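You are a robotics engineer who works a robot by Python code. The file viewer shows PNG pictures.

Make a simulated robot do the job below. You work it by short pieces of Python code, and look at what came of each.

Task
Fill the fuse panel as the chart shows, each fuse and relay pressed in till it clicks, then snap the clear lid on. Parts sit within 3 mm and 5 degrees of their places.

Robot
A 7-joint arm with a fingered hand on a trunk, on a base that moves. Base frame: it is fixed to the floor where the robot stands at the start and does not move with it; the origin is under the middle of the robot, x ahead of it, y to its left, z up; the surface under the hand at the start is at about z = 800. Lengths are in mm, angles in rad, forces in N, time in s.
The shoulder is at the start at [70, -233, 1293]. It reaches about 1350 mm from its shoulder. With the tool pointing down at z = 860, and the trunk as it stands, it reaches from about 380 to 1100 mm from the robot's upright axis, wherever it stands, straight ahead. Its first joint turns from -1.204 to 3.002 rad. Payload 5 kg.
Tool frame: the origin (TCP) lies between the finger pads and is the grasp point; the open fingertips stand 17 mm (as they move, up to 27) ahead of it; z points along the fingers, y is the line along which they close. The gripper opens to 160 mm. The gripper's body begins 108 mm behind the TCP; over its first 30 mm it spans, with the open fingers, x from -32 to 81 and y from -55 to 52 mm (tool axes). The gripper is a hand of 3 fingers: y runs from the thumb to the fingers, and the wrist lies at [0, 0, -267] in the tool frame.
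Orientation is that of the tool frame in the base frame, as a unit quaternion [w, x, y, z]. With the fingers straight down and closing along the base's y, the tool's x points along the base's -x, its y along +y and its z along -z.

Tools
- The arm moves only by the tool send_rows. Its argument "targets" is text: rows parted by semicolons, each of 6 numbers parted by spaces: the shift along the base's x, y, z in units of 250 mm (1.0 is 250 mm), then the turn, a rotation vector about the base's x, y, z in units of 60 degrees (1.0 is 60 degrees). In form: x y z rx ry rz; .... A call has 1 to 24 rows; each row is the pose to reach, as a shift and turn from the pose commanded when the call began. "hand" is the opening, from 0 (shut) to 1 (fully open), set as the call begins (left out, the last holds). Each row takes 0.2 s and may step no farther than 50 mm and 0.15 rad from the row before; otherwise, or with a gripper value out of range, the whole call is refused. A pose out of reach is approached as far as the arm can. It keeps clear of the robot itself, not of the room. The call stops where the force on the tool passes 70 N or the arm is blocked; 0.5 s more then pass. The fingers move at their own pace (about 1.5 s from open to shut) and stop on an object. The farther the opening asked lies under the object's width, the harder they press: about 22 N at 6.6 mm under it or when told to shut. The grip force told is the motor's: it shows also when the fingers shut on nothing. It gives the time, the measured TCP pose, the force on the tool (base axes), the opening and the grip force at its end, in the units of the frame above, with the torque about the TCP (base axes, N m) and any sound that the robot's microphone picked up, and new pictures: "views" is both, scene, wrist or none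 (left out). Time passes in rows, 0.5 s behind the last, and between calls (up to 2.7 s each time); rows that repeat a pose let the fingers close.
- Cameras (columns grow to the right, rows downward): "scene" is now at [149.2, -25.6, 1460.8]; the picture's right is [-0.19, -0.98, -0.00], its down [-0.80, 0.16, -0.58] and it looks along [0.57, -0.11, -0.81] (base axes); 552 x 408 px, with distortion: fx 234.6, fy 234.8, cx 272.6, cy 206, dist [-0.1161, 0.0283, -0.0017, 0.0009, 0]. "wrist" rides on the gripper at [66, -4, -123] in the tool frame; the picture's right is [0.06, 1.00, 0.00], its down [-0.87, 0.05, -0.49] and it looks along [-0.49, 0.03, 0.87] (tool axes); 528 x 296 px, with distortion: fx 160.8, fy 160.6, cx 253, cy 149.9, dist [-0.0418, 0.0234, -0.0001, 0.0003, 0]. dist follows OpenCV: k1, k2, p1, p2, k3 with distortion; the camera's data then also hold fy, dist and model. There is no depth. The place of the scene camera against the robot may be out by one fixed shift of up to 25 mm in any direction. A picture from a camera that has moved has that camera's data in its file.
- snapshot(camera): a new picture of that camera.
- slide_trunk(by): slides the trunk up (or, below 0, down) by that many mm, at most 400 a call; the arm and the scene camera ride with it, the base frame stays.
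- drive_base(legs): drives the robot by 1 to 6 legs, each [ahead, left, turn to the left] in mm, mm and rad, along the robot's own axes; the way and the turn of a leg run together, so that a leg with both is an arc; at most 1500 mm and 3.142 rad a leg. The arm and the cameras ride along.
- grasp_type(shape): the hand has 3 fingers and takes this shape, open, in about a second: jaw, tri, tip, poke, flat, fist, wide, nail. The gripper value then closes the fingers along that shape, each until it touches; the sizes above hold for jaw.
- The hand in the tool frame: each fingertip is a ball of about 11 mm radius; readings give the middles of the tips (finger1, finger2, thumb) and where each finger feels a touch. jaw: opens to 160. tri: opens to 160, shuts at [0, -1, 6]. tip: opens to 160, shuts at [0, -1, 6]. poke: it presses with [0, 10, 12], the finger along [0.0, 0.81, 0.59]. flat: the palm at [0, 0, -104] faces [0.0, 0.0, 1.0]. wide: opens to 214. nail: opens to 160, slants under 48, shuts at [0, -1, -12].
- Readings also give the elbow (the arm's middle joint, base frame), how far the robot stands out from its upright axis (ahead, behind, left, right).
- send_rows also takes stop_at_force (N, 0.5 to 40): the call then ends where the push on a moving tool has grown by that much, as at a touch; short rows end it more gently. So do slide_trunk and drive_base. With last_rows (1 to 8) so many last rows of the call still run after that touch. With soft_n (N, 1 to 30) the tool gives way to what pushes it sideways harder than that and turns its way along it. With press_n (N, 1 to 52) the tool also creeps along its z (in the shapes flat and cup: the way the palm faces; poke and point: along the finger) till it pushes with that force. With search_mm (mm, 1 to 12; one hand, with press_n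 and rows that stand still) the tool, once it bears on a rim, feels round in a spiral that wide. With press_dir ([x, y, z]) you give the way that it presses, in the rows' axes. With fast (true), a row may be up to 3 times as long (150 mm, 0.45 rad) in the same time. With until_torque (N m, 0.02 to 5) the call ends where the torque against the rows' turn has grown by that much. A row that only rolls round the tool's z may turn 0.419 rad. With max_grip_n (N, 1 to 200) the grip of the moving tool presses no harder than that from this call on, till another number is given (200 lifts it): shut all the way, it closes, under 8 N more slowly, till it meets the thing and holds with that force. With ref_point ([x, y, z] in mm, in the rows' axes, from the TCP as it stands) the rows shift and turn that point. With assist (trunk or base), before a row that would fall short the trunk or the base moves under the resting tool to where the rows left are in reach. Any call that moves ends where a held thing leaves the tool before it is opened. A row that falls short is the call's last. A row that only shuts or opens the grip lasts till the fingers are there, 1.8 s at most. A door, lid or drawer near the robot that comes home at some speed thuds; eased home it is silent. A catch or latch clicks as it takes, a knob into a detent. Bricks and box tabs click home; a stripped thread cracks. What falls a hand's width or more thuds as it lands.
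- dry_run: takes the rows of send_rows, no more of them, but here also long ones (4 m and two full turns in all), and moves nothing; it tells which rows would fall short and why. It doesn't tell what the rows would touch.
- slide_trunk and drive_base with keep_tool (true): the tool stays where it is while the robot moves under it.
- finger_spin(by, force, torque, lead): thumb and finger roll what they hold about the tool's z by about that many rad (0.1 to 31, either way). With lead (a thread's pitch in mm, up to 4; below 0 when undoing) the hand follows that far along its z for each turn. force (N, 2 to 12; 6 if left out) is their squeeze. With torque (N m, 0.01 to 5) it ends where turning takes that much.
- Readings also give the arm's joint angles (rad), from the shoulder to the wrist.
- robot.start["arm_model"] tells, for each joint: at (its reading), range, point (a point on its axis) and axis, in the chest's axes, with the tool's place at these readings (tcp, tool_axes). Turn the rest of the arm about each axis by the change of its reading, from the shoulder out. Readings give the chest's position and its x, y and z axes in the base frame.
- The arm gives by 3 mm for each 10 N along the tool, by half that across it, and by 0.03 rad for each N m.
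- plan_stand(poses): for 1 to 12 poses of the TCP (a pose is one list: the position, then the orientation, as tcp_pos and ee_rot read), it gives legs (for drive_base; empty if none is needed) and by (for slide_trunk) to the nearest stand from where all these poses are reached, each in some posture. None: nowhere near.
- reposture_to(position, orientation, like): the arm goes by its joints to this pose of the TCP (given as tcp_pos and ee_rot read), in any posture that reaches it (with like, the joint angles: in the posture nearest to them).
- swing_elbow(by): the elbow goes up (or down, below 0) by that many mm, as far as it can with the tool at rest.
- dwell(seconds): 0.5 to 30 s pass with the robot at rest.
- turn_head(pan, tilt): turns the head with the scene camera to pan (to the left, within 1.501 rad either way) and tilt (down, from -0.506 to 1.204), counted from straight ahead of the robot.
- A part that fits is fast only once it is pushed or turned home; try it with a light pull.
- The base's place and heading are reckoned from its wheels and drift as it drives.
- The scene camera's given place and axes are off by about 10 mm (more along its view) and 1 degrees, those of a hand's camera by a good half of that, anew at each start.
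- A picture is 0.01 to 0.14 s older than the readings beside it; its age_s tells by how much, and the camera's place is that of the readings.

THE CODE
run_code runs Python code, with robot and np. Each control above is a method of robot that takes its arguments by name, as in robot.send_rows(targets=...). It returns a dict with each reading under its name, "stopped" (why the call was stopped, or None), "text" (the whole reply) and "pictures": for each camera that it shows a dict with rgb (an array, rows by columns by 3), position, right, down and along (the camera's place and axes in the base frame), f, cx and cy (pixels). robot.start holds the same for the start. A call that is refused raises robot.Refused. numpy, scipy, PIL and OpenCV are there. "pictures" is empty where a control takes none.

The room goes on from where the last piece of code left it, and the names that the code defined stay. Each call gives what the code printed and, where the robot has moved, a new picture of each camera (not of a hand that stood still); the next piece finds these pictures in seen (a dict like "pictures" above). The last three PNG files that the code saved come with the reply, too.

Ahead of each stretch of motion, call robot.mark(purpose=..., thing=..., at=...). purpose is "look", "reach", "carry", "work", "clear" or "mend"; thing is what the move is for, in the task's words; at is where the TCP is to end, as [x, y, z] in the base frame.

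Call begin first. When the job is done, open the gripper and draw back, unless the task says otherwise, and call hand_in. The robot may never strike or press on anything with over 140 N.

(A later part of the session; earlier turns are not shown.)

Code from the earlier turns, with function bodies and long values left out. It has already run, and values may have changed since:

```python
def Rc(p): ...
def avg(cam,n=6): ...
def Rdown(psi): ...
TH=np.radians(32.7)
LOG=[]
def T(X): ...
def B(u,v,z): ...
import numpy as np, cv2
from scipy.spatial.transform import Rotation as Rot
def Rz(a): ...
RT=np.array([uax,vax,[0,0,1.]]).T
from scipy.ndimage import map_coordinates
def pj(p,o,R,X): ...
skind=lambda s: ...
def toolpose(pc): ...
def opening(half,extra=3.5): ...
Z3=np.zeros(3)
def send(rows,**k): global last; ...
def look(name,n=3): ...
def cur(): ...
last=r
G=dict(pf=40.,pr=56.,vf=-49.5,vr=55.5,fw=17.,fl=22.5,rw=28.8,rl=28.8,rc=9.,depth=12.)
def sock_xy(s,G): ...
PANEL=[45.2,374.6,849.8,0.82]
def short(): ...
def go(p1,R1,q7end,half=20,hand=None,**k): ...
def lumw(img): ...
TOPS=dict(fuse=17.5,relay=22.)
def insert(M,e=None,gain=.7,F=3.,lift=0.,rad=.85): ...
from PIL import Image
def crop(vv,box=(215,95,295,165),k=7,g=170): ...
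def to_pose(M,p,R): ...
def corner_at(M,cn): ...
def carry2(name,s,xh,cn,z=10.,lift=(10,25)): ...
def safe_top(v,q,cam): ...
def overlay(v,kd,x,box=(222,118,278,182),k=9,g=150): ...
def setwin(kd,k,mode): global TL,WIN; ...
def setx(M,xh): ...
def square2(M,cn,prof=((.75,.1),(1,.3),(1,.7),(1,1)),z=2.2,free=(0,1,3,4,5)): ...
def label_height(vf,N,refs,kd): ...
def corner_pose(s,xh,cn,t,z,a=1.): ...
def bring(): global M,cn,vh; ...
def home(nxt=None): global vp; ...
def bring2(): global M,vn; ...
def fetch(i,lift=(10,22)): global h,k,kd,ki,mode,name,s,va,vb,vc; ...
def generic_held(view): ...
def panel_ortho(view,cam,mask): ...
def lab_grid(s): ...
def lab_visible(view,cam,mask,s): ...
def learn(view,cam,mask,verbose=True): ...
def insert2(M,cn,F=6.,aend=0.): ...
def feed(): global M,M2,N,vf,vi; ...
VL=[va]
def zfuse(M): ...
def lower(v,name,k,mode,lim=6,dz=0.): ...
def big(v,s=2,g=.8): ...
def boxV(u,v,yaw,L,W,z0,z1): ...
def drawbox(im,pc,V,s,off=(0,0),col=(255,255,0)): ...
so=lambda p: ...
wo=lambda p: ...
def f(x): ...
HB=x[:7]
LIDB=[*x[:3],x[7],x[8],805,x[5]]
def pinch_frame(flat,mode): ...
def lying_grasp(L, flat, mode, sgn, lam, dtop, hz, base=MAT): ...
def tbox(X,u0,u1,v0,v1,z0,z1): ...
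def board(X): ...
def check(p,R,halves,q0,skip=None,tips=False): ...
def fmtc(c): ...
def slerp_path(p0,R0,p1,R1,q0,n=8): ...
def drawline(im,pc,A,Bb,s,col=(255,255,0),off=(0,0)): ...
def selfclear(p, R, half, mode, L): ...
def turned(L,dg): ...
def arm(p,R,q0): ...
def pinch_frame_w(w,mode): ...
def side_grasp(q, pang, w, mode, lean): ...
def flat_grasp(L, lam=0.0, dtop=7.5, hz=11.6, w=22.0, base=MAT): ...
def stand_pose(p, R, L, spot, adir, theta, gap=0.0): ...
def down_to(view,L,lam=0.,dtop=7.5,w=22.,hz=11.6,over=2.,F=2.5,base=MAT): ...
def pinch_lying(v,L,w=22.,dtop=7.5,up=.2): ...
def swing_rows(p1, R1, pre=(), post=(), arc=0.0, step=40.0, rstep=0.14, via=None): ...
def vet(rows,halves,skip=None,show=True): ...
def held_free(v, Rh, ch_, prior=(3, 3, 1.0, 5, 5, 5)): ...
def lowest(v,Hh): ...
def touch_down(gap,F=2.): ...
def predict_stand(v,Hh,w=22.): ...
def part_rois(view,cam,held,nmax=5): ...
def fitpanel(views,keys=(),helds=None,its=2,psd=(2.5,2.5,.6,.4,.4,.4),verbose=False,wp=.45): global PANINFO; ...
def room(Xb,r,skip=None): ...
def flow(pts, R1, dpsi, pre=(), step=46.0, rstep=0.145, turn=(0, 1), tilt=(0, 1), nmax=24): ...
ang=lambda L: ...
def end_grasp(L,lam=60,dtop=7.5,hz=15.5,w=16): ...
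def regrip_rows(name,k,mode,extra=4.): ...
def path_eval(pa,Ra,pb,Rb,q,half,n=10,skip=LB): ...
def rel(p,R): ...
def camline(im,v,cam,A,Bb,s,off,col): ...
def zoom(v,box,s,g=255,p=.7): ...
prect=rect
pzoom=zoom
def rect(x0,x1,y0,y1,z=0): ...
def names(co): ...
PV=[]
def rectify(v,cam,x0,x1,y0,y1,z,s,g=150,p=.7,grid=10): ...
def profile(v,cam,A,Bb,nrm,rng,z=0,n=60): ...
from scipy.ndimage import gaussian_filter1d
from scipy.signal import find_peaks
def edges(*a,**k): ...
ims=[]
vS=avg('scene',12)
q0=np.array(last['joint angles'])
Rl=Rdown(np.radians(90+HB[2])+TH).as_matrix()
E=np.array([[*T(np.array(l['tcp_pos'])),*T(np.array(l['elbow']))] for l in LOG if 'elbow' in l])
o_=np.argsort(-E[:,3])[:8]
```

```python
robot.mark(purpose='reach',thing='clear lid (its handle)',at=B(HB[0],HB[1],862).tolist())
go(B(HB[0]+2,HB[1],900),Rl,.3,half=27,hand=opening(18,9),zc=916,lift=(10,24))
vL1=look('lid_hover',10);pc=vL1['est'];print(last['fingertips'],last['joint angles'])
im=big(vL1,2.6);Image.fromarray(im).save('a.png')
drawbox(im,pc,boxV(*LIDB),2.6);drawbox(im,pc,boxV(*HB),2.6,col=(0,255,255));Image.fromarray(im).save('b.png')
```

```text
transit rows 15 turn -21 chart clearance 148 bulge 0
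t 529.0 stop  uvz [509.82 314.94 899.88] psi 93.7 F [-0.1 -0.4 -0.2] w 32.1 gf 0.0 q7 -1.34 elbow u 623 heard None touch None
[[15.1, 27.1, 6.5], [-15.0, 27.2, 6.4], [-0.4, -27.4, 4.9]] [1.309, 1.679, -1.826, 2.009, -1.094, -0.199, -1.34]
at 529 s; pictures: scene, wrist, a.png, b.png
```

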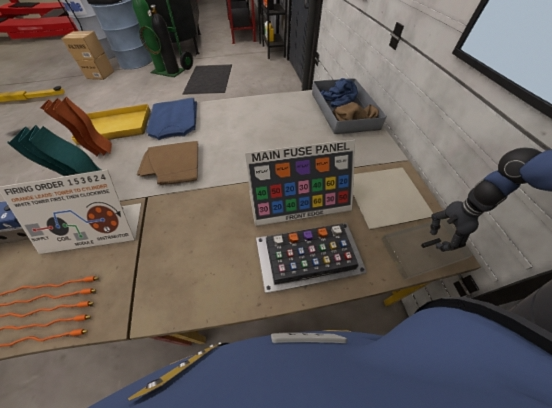

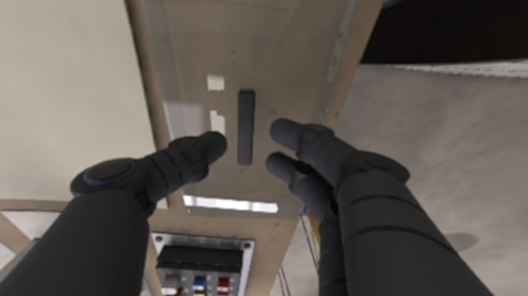

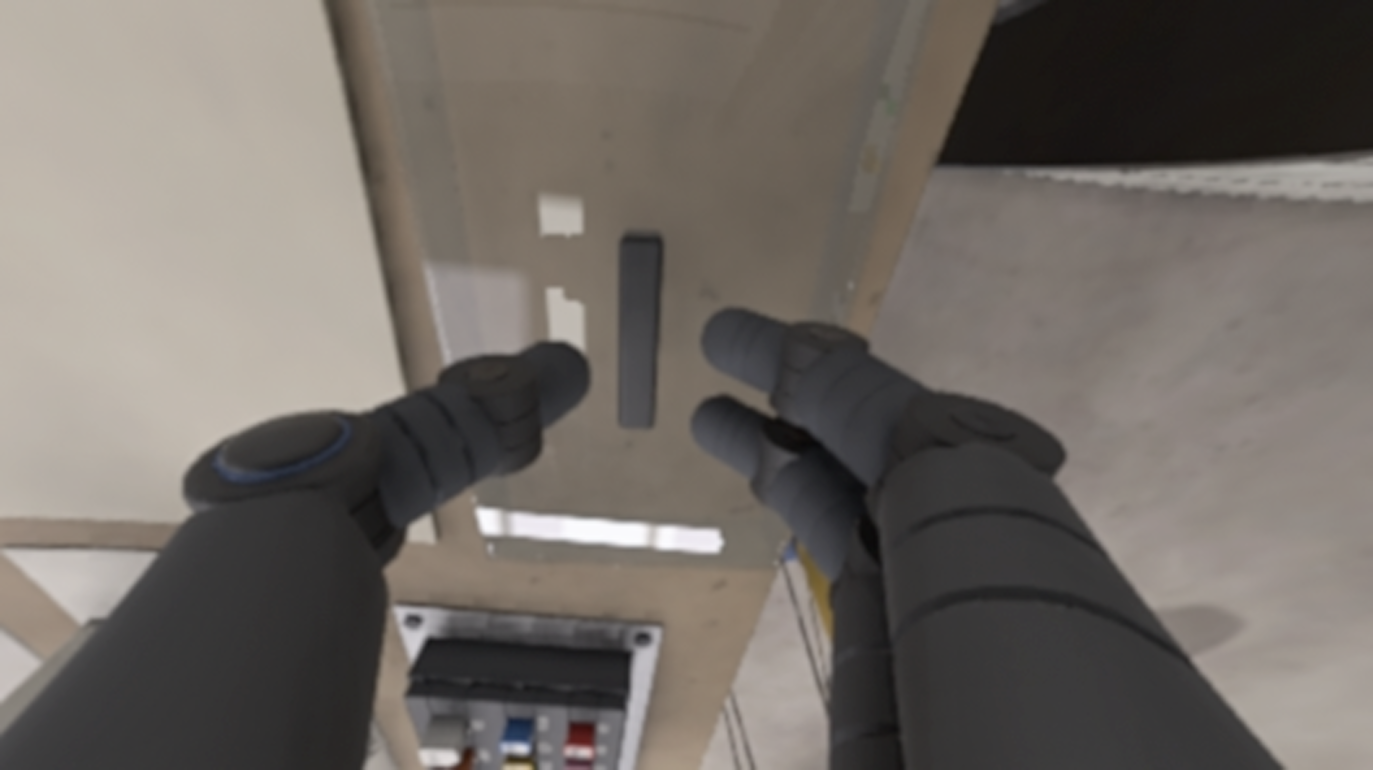

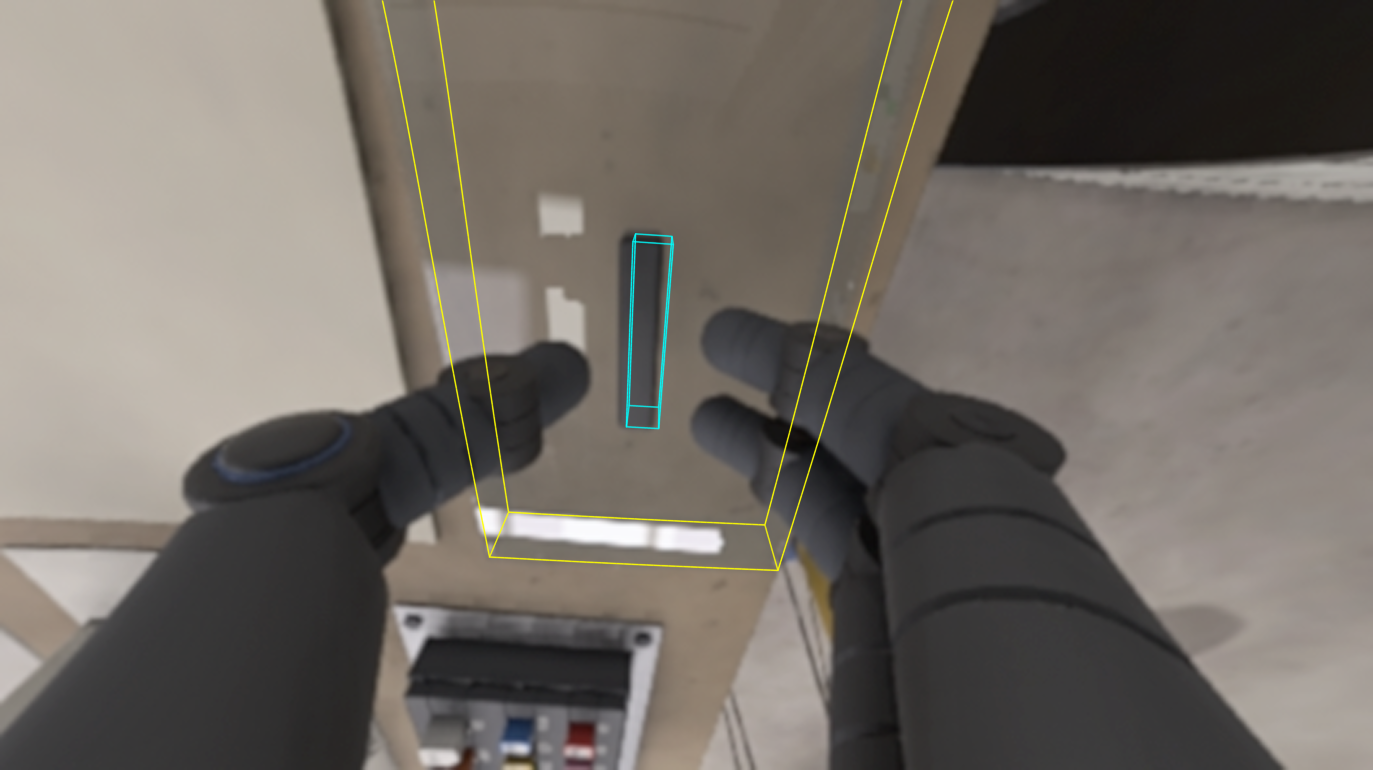

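```python
vL1=look('lid_hover',30);pc=vL1['est']
def tcam(pc,P=(0,0,0,0)):
    # camera pose in a frame at (u,v,z) turned by yaw
    Rf=RT@Rz(np.radians(P[3]));return Rf.T@(np.array(pc['position'])-B(*P[:3])),Rf.T@Rc(pc)
def enh(v):
    f=cv2.GaussianBlur(v['f32'],(0,0),.5);c=(f[...,2]+8)/(f[...,0]+8);g=f.mean(2)
    w=dict(v);w['f32']=np.dstack([np.clip((c-.68)/.3,0,1)*255]*3);return w
LP=[508.3,318.5,0,5.]
cam=tcam(pc,LP);print(cam[0])
Image.fromarray(np.hstack([rectify(vL1,cam,-180,130,-120,120,842,2.2,170,1.6),rectify(enh(vL1),cam,-180,130,-120,120,842,2.2,255,1)])).save('a.png')
Image.fromarray(pzoom(enh(vL1),(120,0,400,240),5,255,1)).save('b.png')
Image.fromarray(pzoom(vL1,(215,75,280,180),10,140,1)).save('c.png')
```

```text
[  63.24   -5.56 1010.75]
at 529 s; pictures: a.png, b.png, c.png
```

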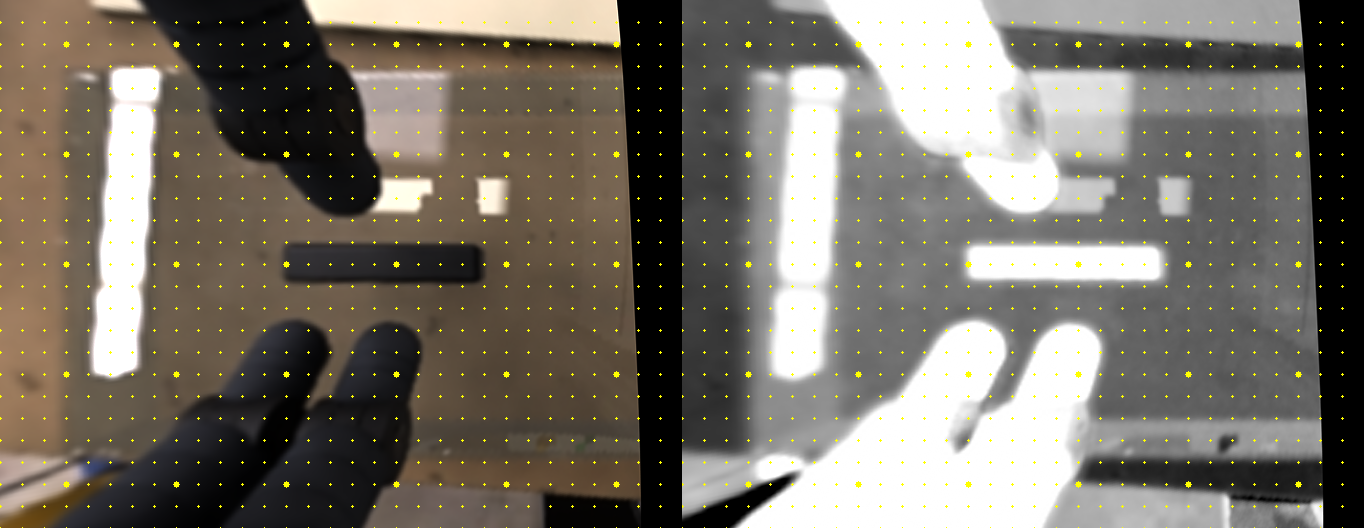

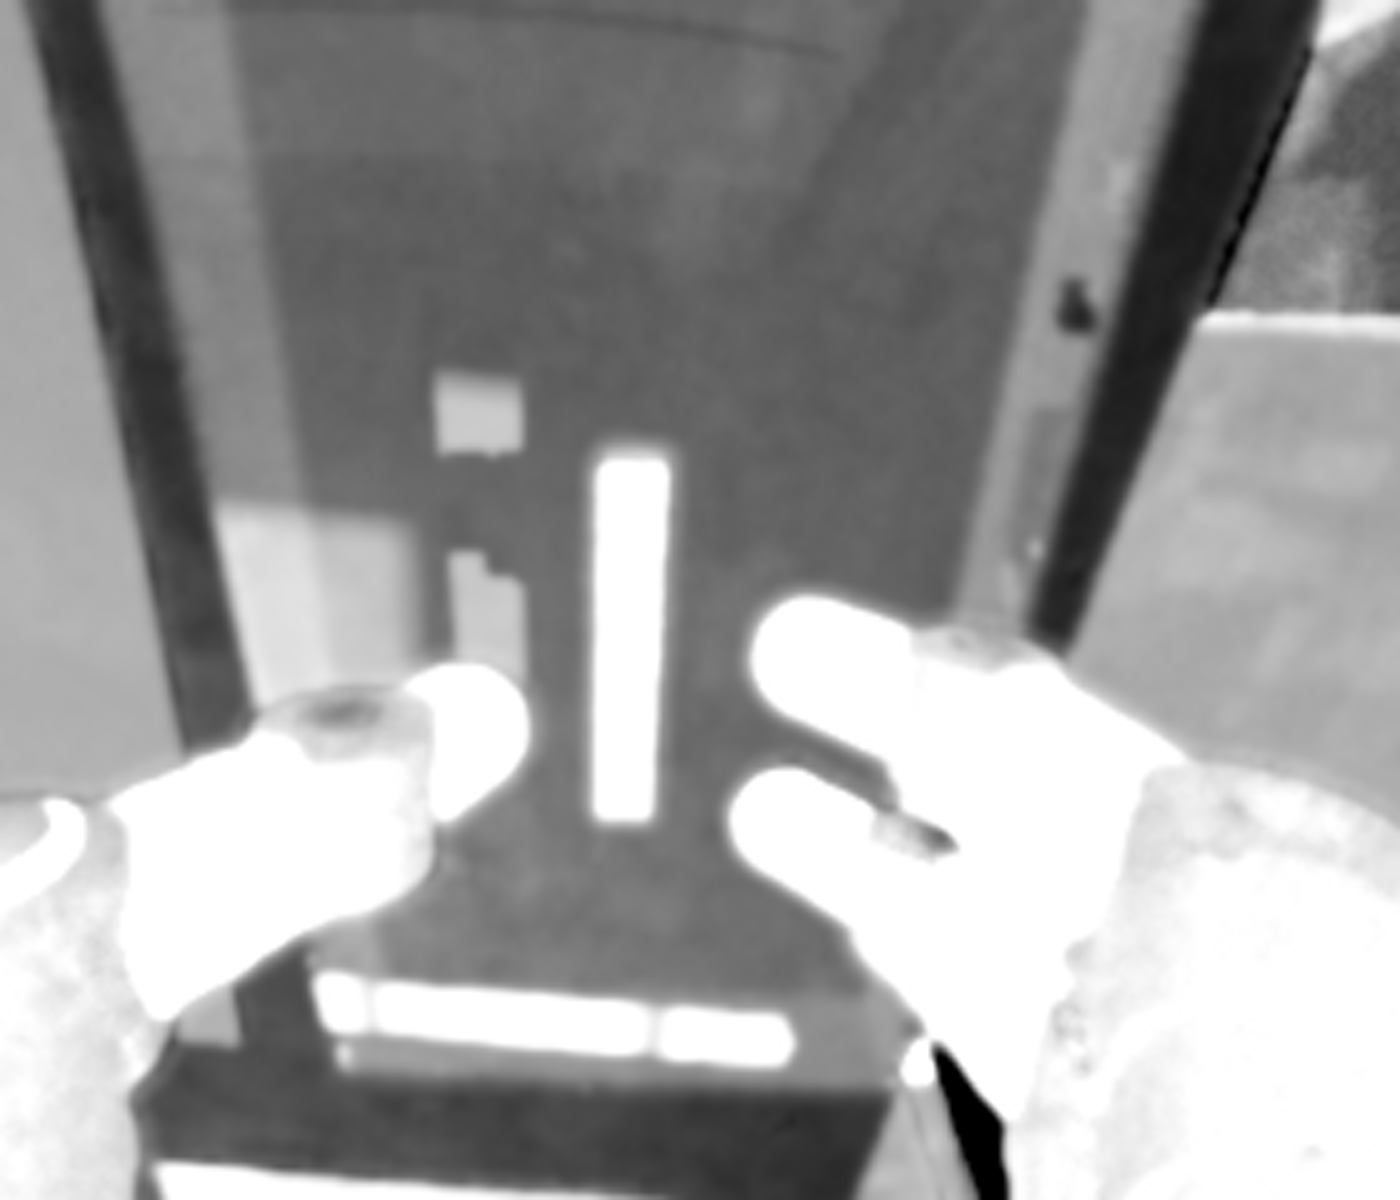

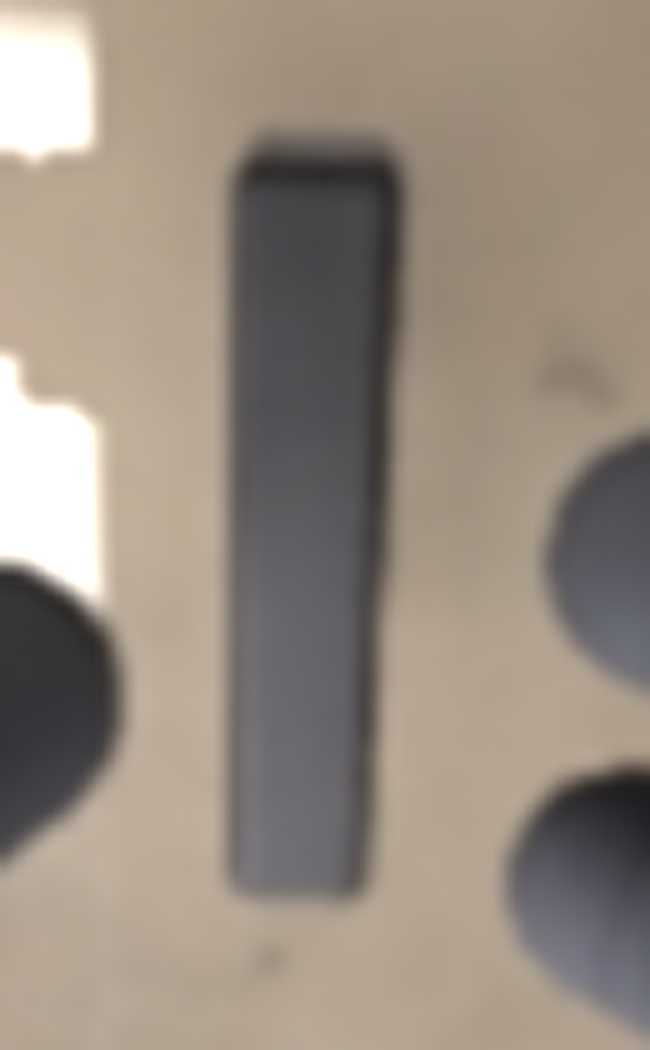

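```python
def chroma(v):
    f=v['f32'];w=dict(v);c=(f[...,2]-f[...,0])/(f.mean(2)+10)*300;w['f32']=np.dstack([c]*3);return w
def edg(v,cam,A,Bb,nrm,rng,z,h=1.5,sg=6):
    ts,g=profile(v,cam,A,Bb,nrm,rng,z=z);d=gaussian_filter1d(g,sg,order=1)*10;pk,_=find_peaks(np.abs(d),height=h);return [(round(float(ts[i]),1),round(float(d[i]),1)) for i in pk]
vc_=chroma(vL1)
for x0,x1 in ((-15,15),(30,60),(60,90),(-125,-108)):
    print(x0,x1,'top back',edg(vc_,cam,(x0,0),(x1,0),(0,1),(82,94),842),'top front',edg(vc_,cam,(x0,0),(x1,0),(0,1),(-94,-82),842))
    print('      bot back',edg(vc_,cam,(x0,0),(x1,0),(0,1),(78,94),801.5),'bot front',edg(vc_,cam,(x0,0),(x1,0),(0,1),(-94,-78),801.5))
for y0_,y1_ in ((-75,-55),(-50,-20),(-20,20),(20,50),(50,75)):
    print(y0_,y1_,'far top',edg(vc_,cam,(0,y0_),(0,y1_),(1,0),(-162,-142),842,1.),'far bot',edg(vc_,cam,(0,y0_),(0,y1_),(1,0),(-165,-135),801.5,1.))
for x0,x1 in ((-35,-15),(-10,10),(15,35)): print('handle sides at 860',edg(vL1,cam,(x0,0),(x1,0),(0,1),(-14,14),860,2,3))
print('handle ends at 860',edg(vL1,cam,(0,-3),(0,3),(1,0),(-50,50),860,2,3),'at 842',edg(vL1,cam,(0,-3),(0,3),(1,0),(30,50),842,2,3))
```

```text
-15 15 top back [(88.1, -16.6)] top front [(-88.2, 3.2)]
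      bot back [(85.4, 1.8)] bot front [(-86.3, -2.9)]
30 60 top back [(87.7, -6.9)] top front [(-88.6, 9.2)]
      bot back [(85.7, 2.8)] bot front [(-86.5, -5.1)]
60 90 top back [(87.2, -8.3)] top front [(-89.0, 10.5)]
      bot back [(85.6, 2.7)] bot front [(-86.6, -5.2)]
-125 -108 top back [(89.6, -18.8)] top front [(-89.9, -8.2)]
      bot back [(81.6, 2.4), (84.8, 2.5), (87.9, 2.3)] bot front [(-88.1, -3.3)]
-75 -55 far top [(-149.3, 3.9)] far bot [(-160.3, -1.8), (-148.9, -1.2)]
-50 -20 far top [(-149.5, 3.7)] far bot [(-157.8, -7.2)]
-20 20 far top [(-149.2, 3.0)] far bot [(-155.0, -7.3)]
20 50 far top [(-148.4, 3.3)] far bot [(-152.5, -8.9)]
50 75 far top [(-148.7, 3.5)] far bot [(-150.9, -9.0)]
handle sides at 860 [(-8.3, -20.4), (-5.7, 6.7), (4.0, 2.5), (5.9, -4.3), (7.8, 17.8)]
handle sides at 860 [(-8.1, -21.1), (-5.7, 7.4), (7.6, 19.6)]
handle sides at 860 [(-8.2, -21.8), (-5.9, 6.9), (7.5, 22.1)]
handle ends at 860 [(-38.9, -8.9), (38.4, -7.2), (40.7, 15.0), (42.6, 12.8)] at 842 [(35.5, -6.5), (38.0, 13.8), (40.2, 11.4)]
at 529 s; pictures: none, as the robot has not moved
```

```python
camP=tcam(pc,PANEL);print(camP[0])
im=rectify(vL1,camP,40,260,-120,120,0,4,200,.7);Image.fromarray(im).save('a.png')
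im=pzoom(vL1,(140,220,270,296),10,200,.7);prect(im,vL1,camP,-150.3,150.3,-82.1,87.5,0,10,(140,220));prect(im,vL1,camP,-154.3,154.3,-86.1,91.5,-14,10,(140,220),(0,255,255))
for q_ in ('F7','F14','R5'):
    x_,y_=sock_xy(q_,G);w_,l_=(8,11) if q_[0]=='F' else (14,14);prect(im,vL1,camP,x_-w_,x_+w_,y_-l_,y_+l_,TOPS[skind(q_)],10,(140,220),(255,0,255))
Image.fromarray(im).save('b.png')
```

```text
[525.57 -63.21 160.65]
at 529 s; pictures: a.png, b.png
```

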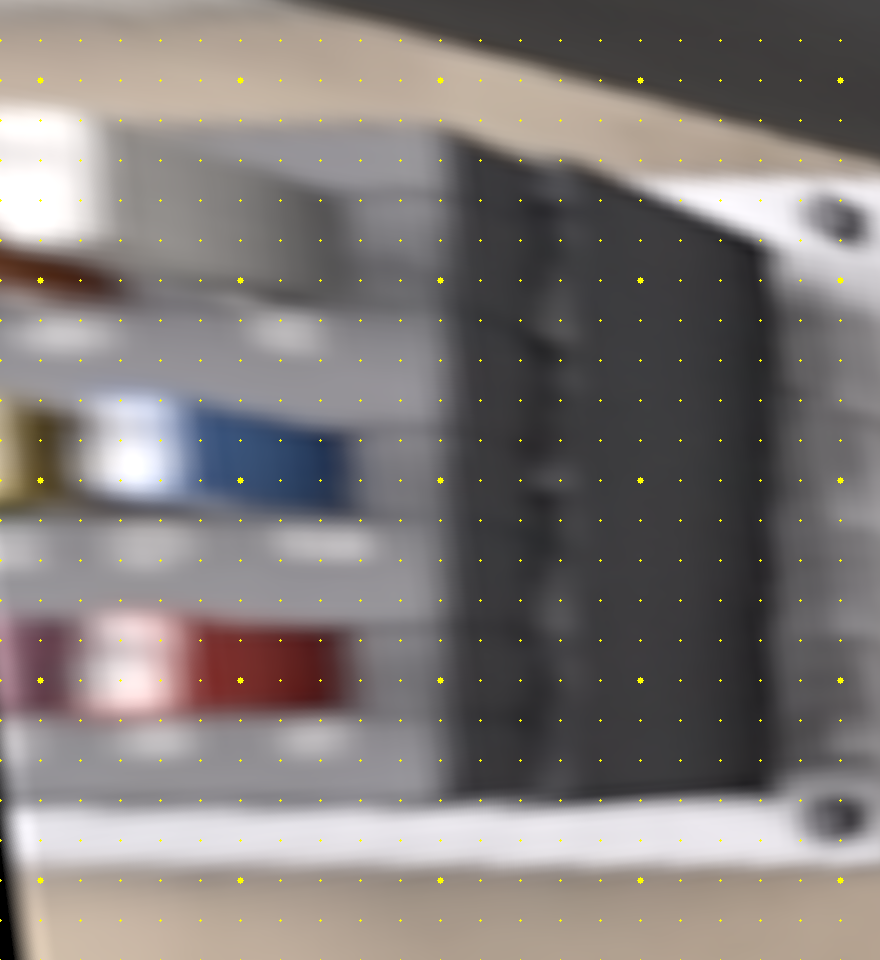

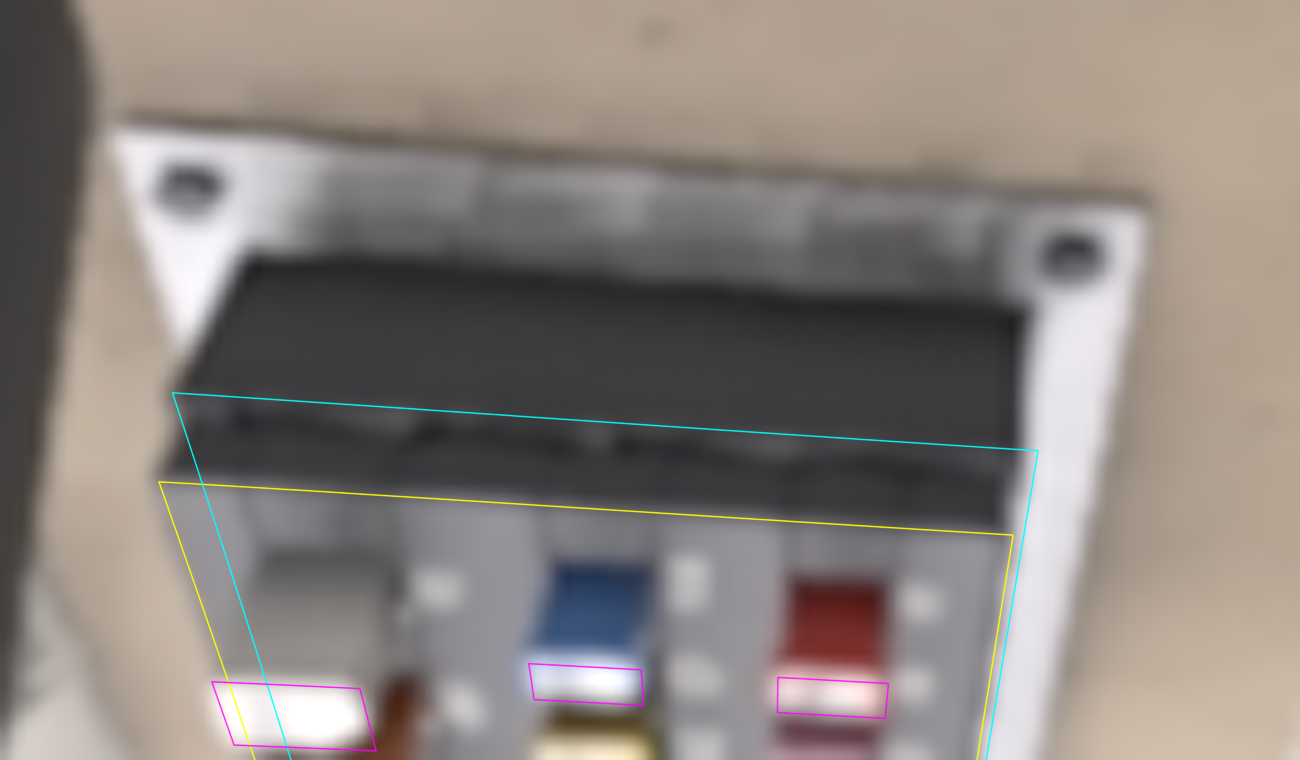

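```python
pt,Rt_=toolpose(pc);Rl=Rdown(np.radians(90+4.7)+TH).as_matrix();pl=B(508.3,318.2,863.6)
dl=pl-pt;wl=Rot.from_matrix(Rl@Rt_.T).as_rotvec();print(RT.T@dl,np.degrees(wl))
rows=[(np.r_[dl[:2]*a_,dl[2]*b_],wl*a_) for a_,b_ in ((.6,.2),(1,.5),(1,.75),(1,.9),(1,1))]
r=send(rows,stop_at_force=3);short()
vL2=look('lid_low',30);pc2=vL2['est'];cam2=tcam(pc2,LP);print(cam2[0])
Image.fromarray(np.hstack([rectify(vL2,cam2,-180,130,-120,120,842,2.2,170,1.6),rectify(enh(vL2),cam2,-180,130,-120,120,842,2.2,255,1)])).save('a.png')
vc2=chroma(vL2)
for x0,x1 in ((15,35),(35,60),(60,85)):
    print(x0,x1,'top back',edg(vc2,cam2,(x0,0),(x1,0),(0,1),(82,94),842),'top front',edg(vc2,cam2,(x0,0),(x1,0),(0,1),(-94,-82),842))
    print('      bot back',edg(vc2,cam2,(x0,0),(x1,0),(0,1),(78,94),801.5),'bot front',edg(vc2,cam2,(x0,0),(x1,0),(0,1),(-94,-78),801.5))
for y0_,y1_ in ((-50,-20),(-20,20),(20,50),(50,75)):
    print(y0_,y1_,'far top',edg(vc2,cam2,(0,y0_),(0,y1_),(1,0),(-162,-142),842,1.),'far bot',edg(vc2,cam2,(0,y0_),(0,y1_),(1,0),(-165,-135),801.5,1.))
print('handle ends at 860',edg(vL2,cam2,(0,-3),(0,3),(1,0),(-50,50),860,2,3),'at 842',edg(vL2,cam2,(0,-3),(0,3),(1,0),(30,50),842,2,3))
```

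```text
[ -2.67   3.8  -35.82] [0.58 0.12 0.94]
t 531.0 stop  uvz [508.27 318.43 863.45] psi 94.8 F [0.1 0.7 0.4] w 32.1 gf 0.0 q7 -1.374 elbow u 625 heard None touch None
[ 61.72  -1.43 974.19]
15 35 top back [(83.7, 2.1), (88.4, -18.4)] top front [(-93.2, -6.3), (-88.4, 8.6)]
      bot back [(85.9, 2.7)] bot front [(-86.5, -2.5)]
35 60 top back [(88.1, -8.1)] top front [(-88.7, 9.6)]
      bot back [(85.8, 3.1)] bot front [(-86.2, -4.1)]
60 85 top back [(88.1, -9.3), (92.9, 2.3)] top front [(-89.0, 12.4)]
      bot back [(85.8, 3.0)] bot front [(-86.5, -6.0)]
-50 -20 far top [(-148.4, 3.2)] far bot [(-147.2, 7.7)]
-20 20 far top [(-149.5, 3.5)] far bot [(-144.5, 8.4)]
20 50 far top [(-149.0, 3.4)] far bot [(-150.5, -1.1), (-142.5, 9.6)]
50 75 far top [(-149.0, 3.7)] far bot [(-149.7, -1.5), (-140.2, 9.4)]
handle ends at 860 [(-39.6, -8.1), (38.0, -7.0), (40.7, 13.0), (43.2, 17.5)] at 842 [(34.3, -6.2), (37.4, 11.7), (40.2, 15.5)]
at 531 s; pictures: scene, wrist, a.png
```

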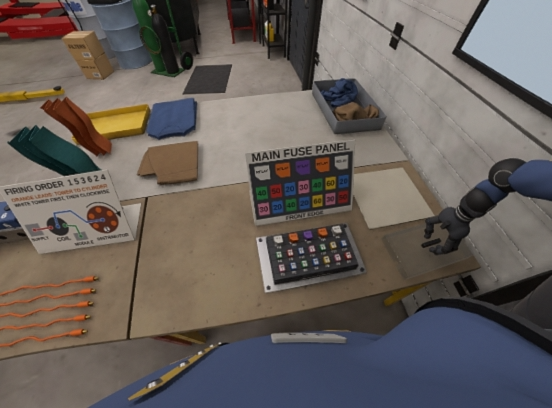

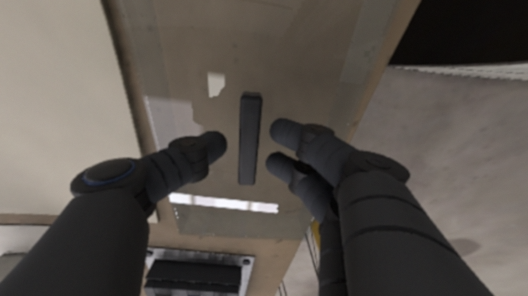

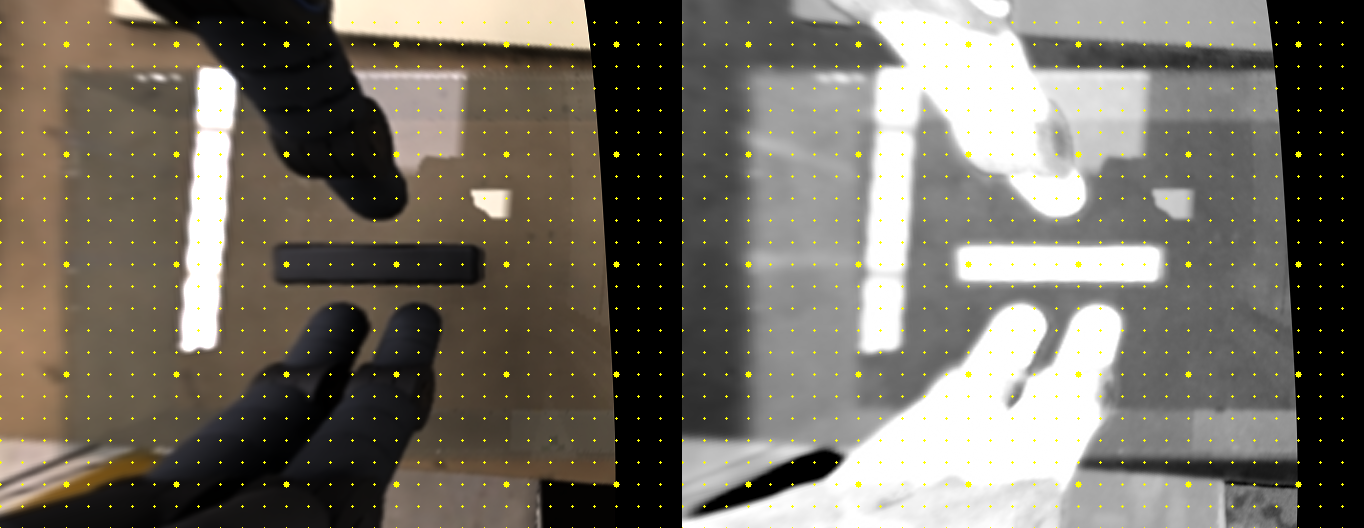

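```python
def plot(curves,name,W=1300,H=420):
    out=[]
    for cs_ in curves:
        im=np.full((H,W,3),255,np.uint8);t0=min(c[0].min() for c in cs_);t1=max(c[0].max() for c in cs_);g0=min(c[1].min() for c in cs_);g1=max(c[1].max() for c in cs_)
        for t in np.arange(np.ceil(t0/2)*2,t1,2):
            x=int((t-t0)/(t1-t0)*(W-1));cv2.line(im,(x,0),(x,H),(170,170,170) if t%10==0 else (230,230,230),1)
            if t%10==0: cv2.putText(im,'%d'%t,(x+2,H-5),0,.5,(0,0,0),1)
        for (t,g),col in zip(cs_,[(255,0,0),(0,140,0),(0,0,255),(200,0,200),(0,160,160),(150,100,0)]):
            cv2.polylines(im,[np.round(np.c_[(t-t0)/(t1-t0)*(W-1),H-25-(g-g0)/(g1-g0)*(H-40)]*16).astype(np.int32)],False,col,1,cv2.LINE_AA,4)
        cv2.putText(im,'%.0f..%.0f'%(g0,g1),(5,15),0,.5,(0,0,0),1);out.append(im)
    Image.fromarray(np.vstack(out)).save(name)
A_=[profile(vc_,cam,(0,-75),(0,-55),(1,0),(-170,-80),842),profile(vc2,cam2,(0,-70),(0,-48),(1,0),(-170,-80),842)]
B_=[profile(vc_,cam,(55,0),(85,0),(0,1),(55,96),842),profile(vc2,cam2,(55,0),(80,0),(0,1),(55,96),842),profile(vc_,cam,(30,0),(50,0),(0,-1),(55,96),842),profile(vc2,cam2,(55,0),(80,0),(0,-1),(55,96),842)]
plot([A_,B_],'a.png')
```

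```text
at 531 s; pictures: a.png
```

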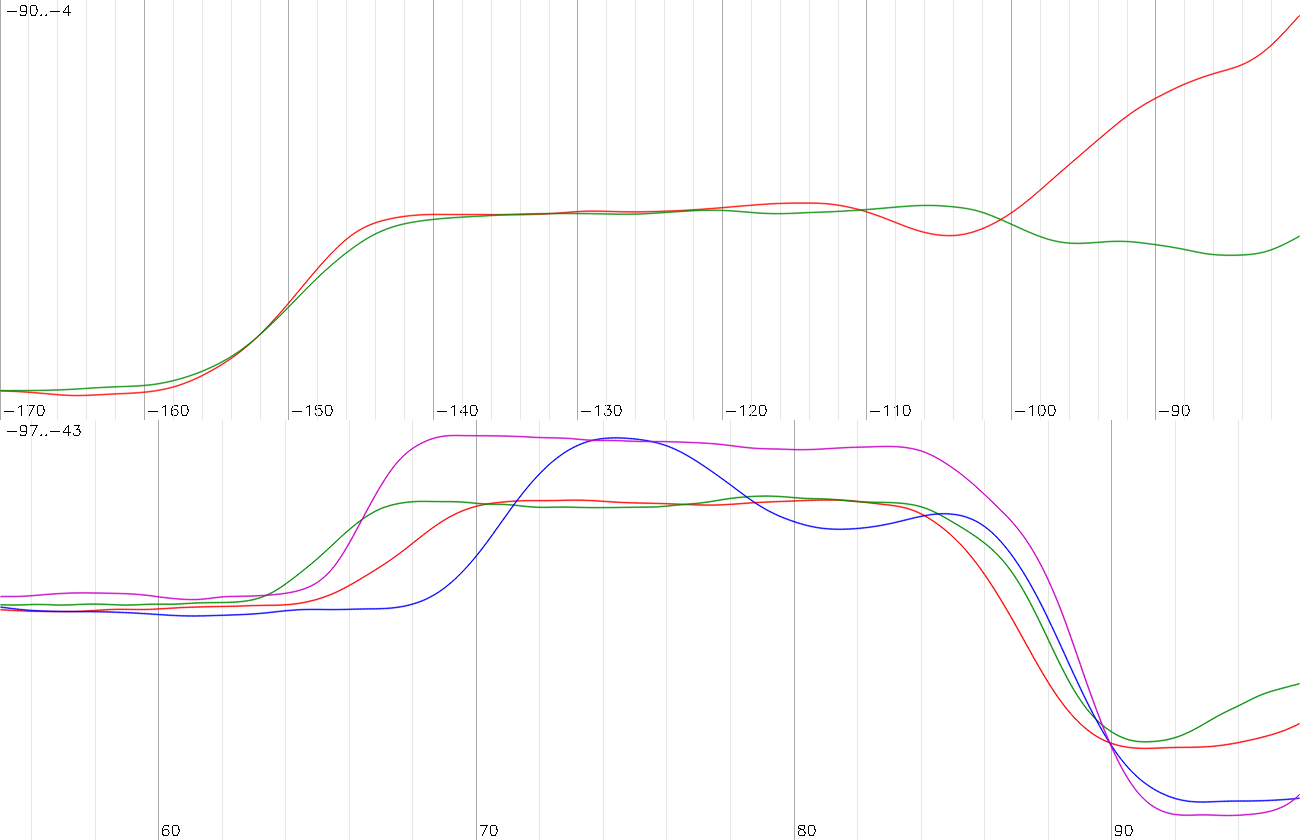

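```python
r=send([(np.array([0,0,-.5]),Z3)]*2,hand=0,max_grip_n=20);short();print(r['fingertips'],r['ft_torque'])
vL3=look('lid_shut',30);pc3=vL3['est'];cam3=tcam(pc3,LP);print(cam3[0])
def lid_edges(v,cam,zt=842.,zb=801.5):
    w=chroma(v)
    for x0,x1 in ((15,35),(35,60),(60,85)):
        print(x0,x1,'top back',edg(w,cam,(x0,0),(x1,0),(0,1),(82,94),zt),'top front',edg(w,cam,(x0,0),(x1,0),(0,1),(-94,-82),zt),' | bot back',edg(w,cam,(x0,0),(x1,0),(0,1),(78,94),zb),'bot front',edg(w,cam,(x0,0),(x1,0),(0,1),(-94,-78),zb))
    for y0_,y1_ in ((-50,-20),(-20,20),(20,50),(50,75)):
        print(y0_,y1_,'far top',edg(w,cam,(0,y0_),(0,y1_),(1,0),(-162,-142),zt,1.),'far bot',edg(w,cam,(0,y0_),(0,y1_),(1,0),(-165,-135),zb,1.))
    print('handle ends',edg(v,cam,(0,-3),(0,3),(1,0),(-50,50),zt+18,2,3),'sides',edg(v,cam,(24,0),(36,0),(0,1),(-14,14),zt+18,2,3))
lid_edges(vL3,cam3)
```

```text
t 533.1 stop  uvz [508.29 318.32 862.74] psi 94.8 F [-0.5 -0.8 -0.9] w 11.4 gf 20.2 q7 -1.374 elbow u 627 heard None touch [[15.0, 8.2, 6.2], [-15.3, 7.7, 6.8], [0.2, -8.5, 3.9]]
[[15.2, 16.3, 6.6], [-15.0, 16.0, 6.0], [-0.4, -17.0, 3.8]] [0.01, 0.0, 0.03]
[ 61.81  -1.28 973.68]
15 35 top back [(85.7, 2.4), (90.2, -18.5)] top front [(-93.1, -7.4), (-87.5, 8.7)]  | bot back [(86.9, 3.2)] bot front [(-89.2, 1.6), (-86.3, -2.9), (-83.7, -3.8)]
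35 60 top back [(90.4, -8.5)] top front [(-87.8, 9.8)]  | bot back [(87.2, 3.7)] bot front [(-89.0, 1.9), (-84.2, -5.2)]
60 85 top back [(90.1, -10.3)] top front [(-88.1, 12.0)]  | bot back [(87.0, 4.0)] bot front [(-88.6, 2.2), (-84.6, -7.9)]
-50 -20 far top [(-149.5, 3.4)] far bot [(-145.8, 8.2)]
-20 20 far top [(-150.2, 3.5)] far bot [(-150.6, -1.2), (-143.7, 8.7)]
20 50 far top [(-149.9, 3.7)] far bot [(-149.9, -1.3), (-142.1, 10.1)]
50 75 far top [(-149.9, 3.6)] far bot [(-149.7, -1.6), (-140.0, 9.5)]
handle ends [(-40.0, -10.7), (38.1, -6.7), (40.9, 14.1), (43.3, 19.2)] sides [(-9.5, 3.5), (-7.1, -25.3), (-5.2, 8.0), (5.8, 2.5), (8.7, 25.1)]
at 533 s; pictures: scene, wrist
```

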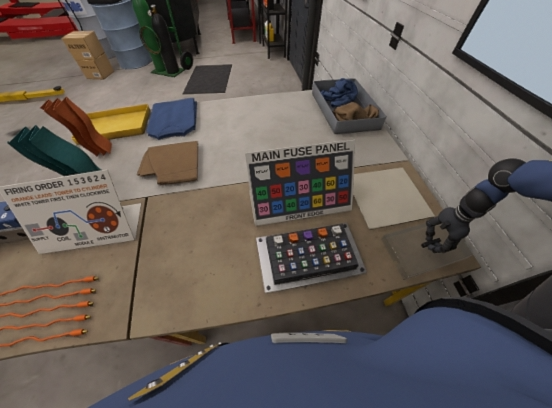

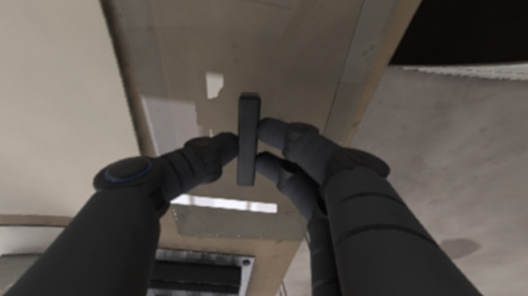

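```python
Rpan=RT@Rz(np.radians(PANEL[3]));LC=B(*PANEL[:3])+Rpan@[0,2.7+.8,0];print(T(LC))
Rl=Rdown(np.radians(90+PANEL[3]-.1)+TH).as_matrix();uc,vc0=T(LC)[:2]
rows,fast=flow([[470,324,930],[400,336,953],[200,366,955],[uc+22,vc0-1,953],[uc,vc0,936]],Rl,0.,pre=[(0,0,5),(0,0,16),(-4,0,34)],step=40)
p0,R0=cur();print(fast,[T(p0+d_).round().tolist() for d_,w_ in rows]);ok=vet(rows,[17]*3)
if ok and not fast:
    robot.mark(purpose='carry',thing='clear lid',at=B(uc,vc0,900).tolist())
    r=send(rows);short();print(r['fingertips'],r['ft_torque'],r['joint angles'])
    vL4=look('lid_over',30);Image.fromarray(pzoom(vL4,(80,0,440,296),3.6,200,.7)).save('a.png')
```

```text
[ 45.25 377.1  850.1 ]
False [[509.0, 318.0, 868.0], [509.0, 318.0, 879.0], [505.0, 318.0, 897.0], [497.0, 320.0, 906.0], [476.0, 323.0, 926.0], [445.0, 328.0, 942.0], [409.0, 335.0, 952.0], [373.0, 340.0, 954.0], [337.0, 347.0, 954.0], [300.0, 353.0, 955.0], [264.0, 358.0, 955.0], [227.0, 363.0, 955.0], [190.0, 367.0, 955.0], [152.0, 370.0, 955.0], [114.0, 373.0, 954.0], [78.0, 375.0, 953.0], [54.0, 377.0, 945.0], [45.0, 377.0, 936.0]]
18 rows; clearances {'lid': -10} joint margin 0.0 elbow u 622 err 52.4 | every row is in reach
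t 537.7 stop  uvz [ 44.54 377.78 936.47] psi 90.3 F [-0.2  0.8 -4. ] w 11.4 gf 20.0 q7 -0.082 elbow u 449 heard None touch [[15.1, 7.7, 5.4], [-15.9, 7.8, 6.2], [0.8, -7.6, 5.1]]
[[15.2, 16.3, 6.6], [-15.0, 16.0, 6.0], [-0.4, -17.0, 3.8]] [0.01, 0.0, -0.01] [1.51, 0.833, -1.991, 2.363, -1.255, -0.358, -0.082]
at 538 s; pictures: scene, wrist, a.png
```

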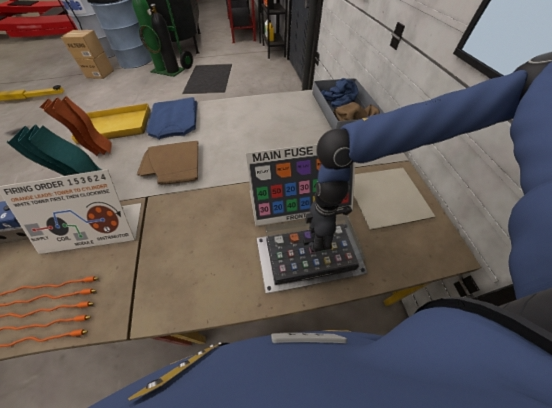

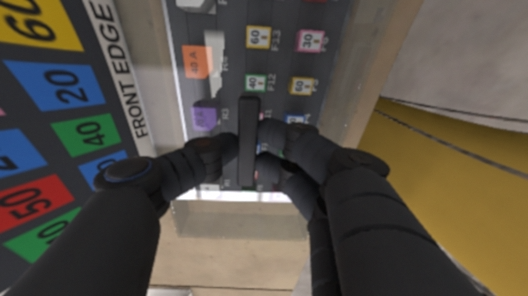

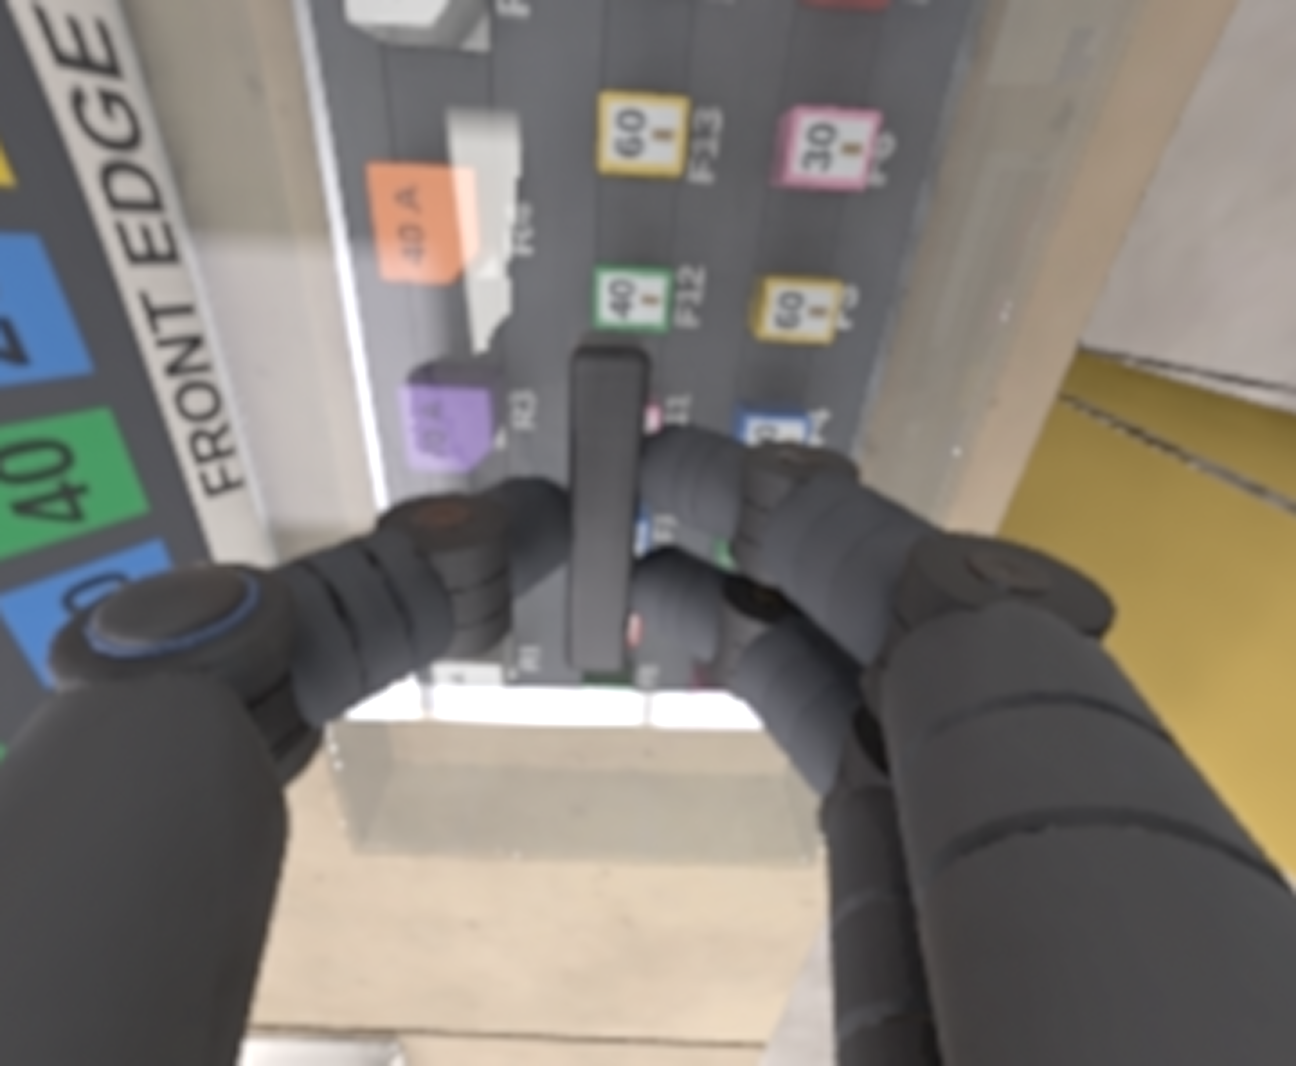

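```python
camP4=fitpanel([vL4['est']],its=2)[0][0];print('cam in panel',camP4[0],PANINFO['moved'].round(2),PANINFO['sd'].round(2),PANINFO['labels'],PANINFO['parts'])
camL2=tcam(pc2,[508.3-.6,318.5-.25,842,4.7])     # camera in the lid's frame while it lay flat
camL3=tcam(pc3,[508.3-1.,318.5+.9,842,4.7])
im1=rectify(vL4,camL3,-180,130,-120,120,0,2.2,230,1.3);im2=rectify(vL4,camL3,-180,130,-120,120,-40.5,2.2,230,1.3)
def enh2(v,lo=-90,hi=20):
    w=chroma(v);w['f32']=np.clip((cv2.GaussianBlur(w['f32'],(0,0),.5)-lo)/(hi-lo),0,1)*255;return w
im3=rectify(enh2(vL4),camL3,-180,130,-120,120,0,2.2,255,1);im4=rectify(enh2(vL4),camL3,-180,130,-120,120,-40.5,2.2,255,1)
Image.fromarray(np.vstack([np.hstack([im1,im2]),np.hstack([im3,im4])])).save('a.png')
im=pzoom(vL4,(120,0,420,260),4.5,200,.8);prect(im,vL4,camP4,-150.3,150.3,-82.1,87.5,0,4.5,(120,0));Image.fromarray(im).save('b.png')
```

```text
cam in panel [ 62.47   2.27 195.99] [-0.43 -0.51 -0.17 -0.    0.3  -0.31] [0.06 0.14 0.24 0.09 0.48 0.23] ['R3', 'R4', 'F8', 'R1', 'F13'] ['R4', 'R3', 'F6', 'F13', 'F5']
at 538 s; pictures: a.png, b.png
```

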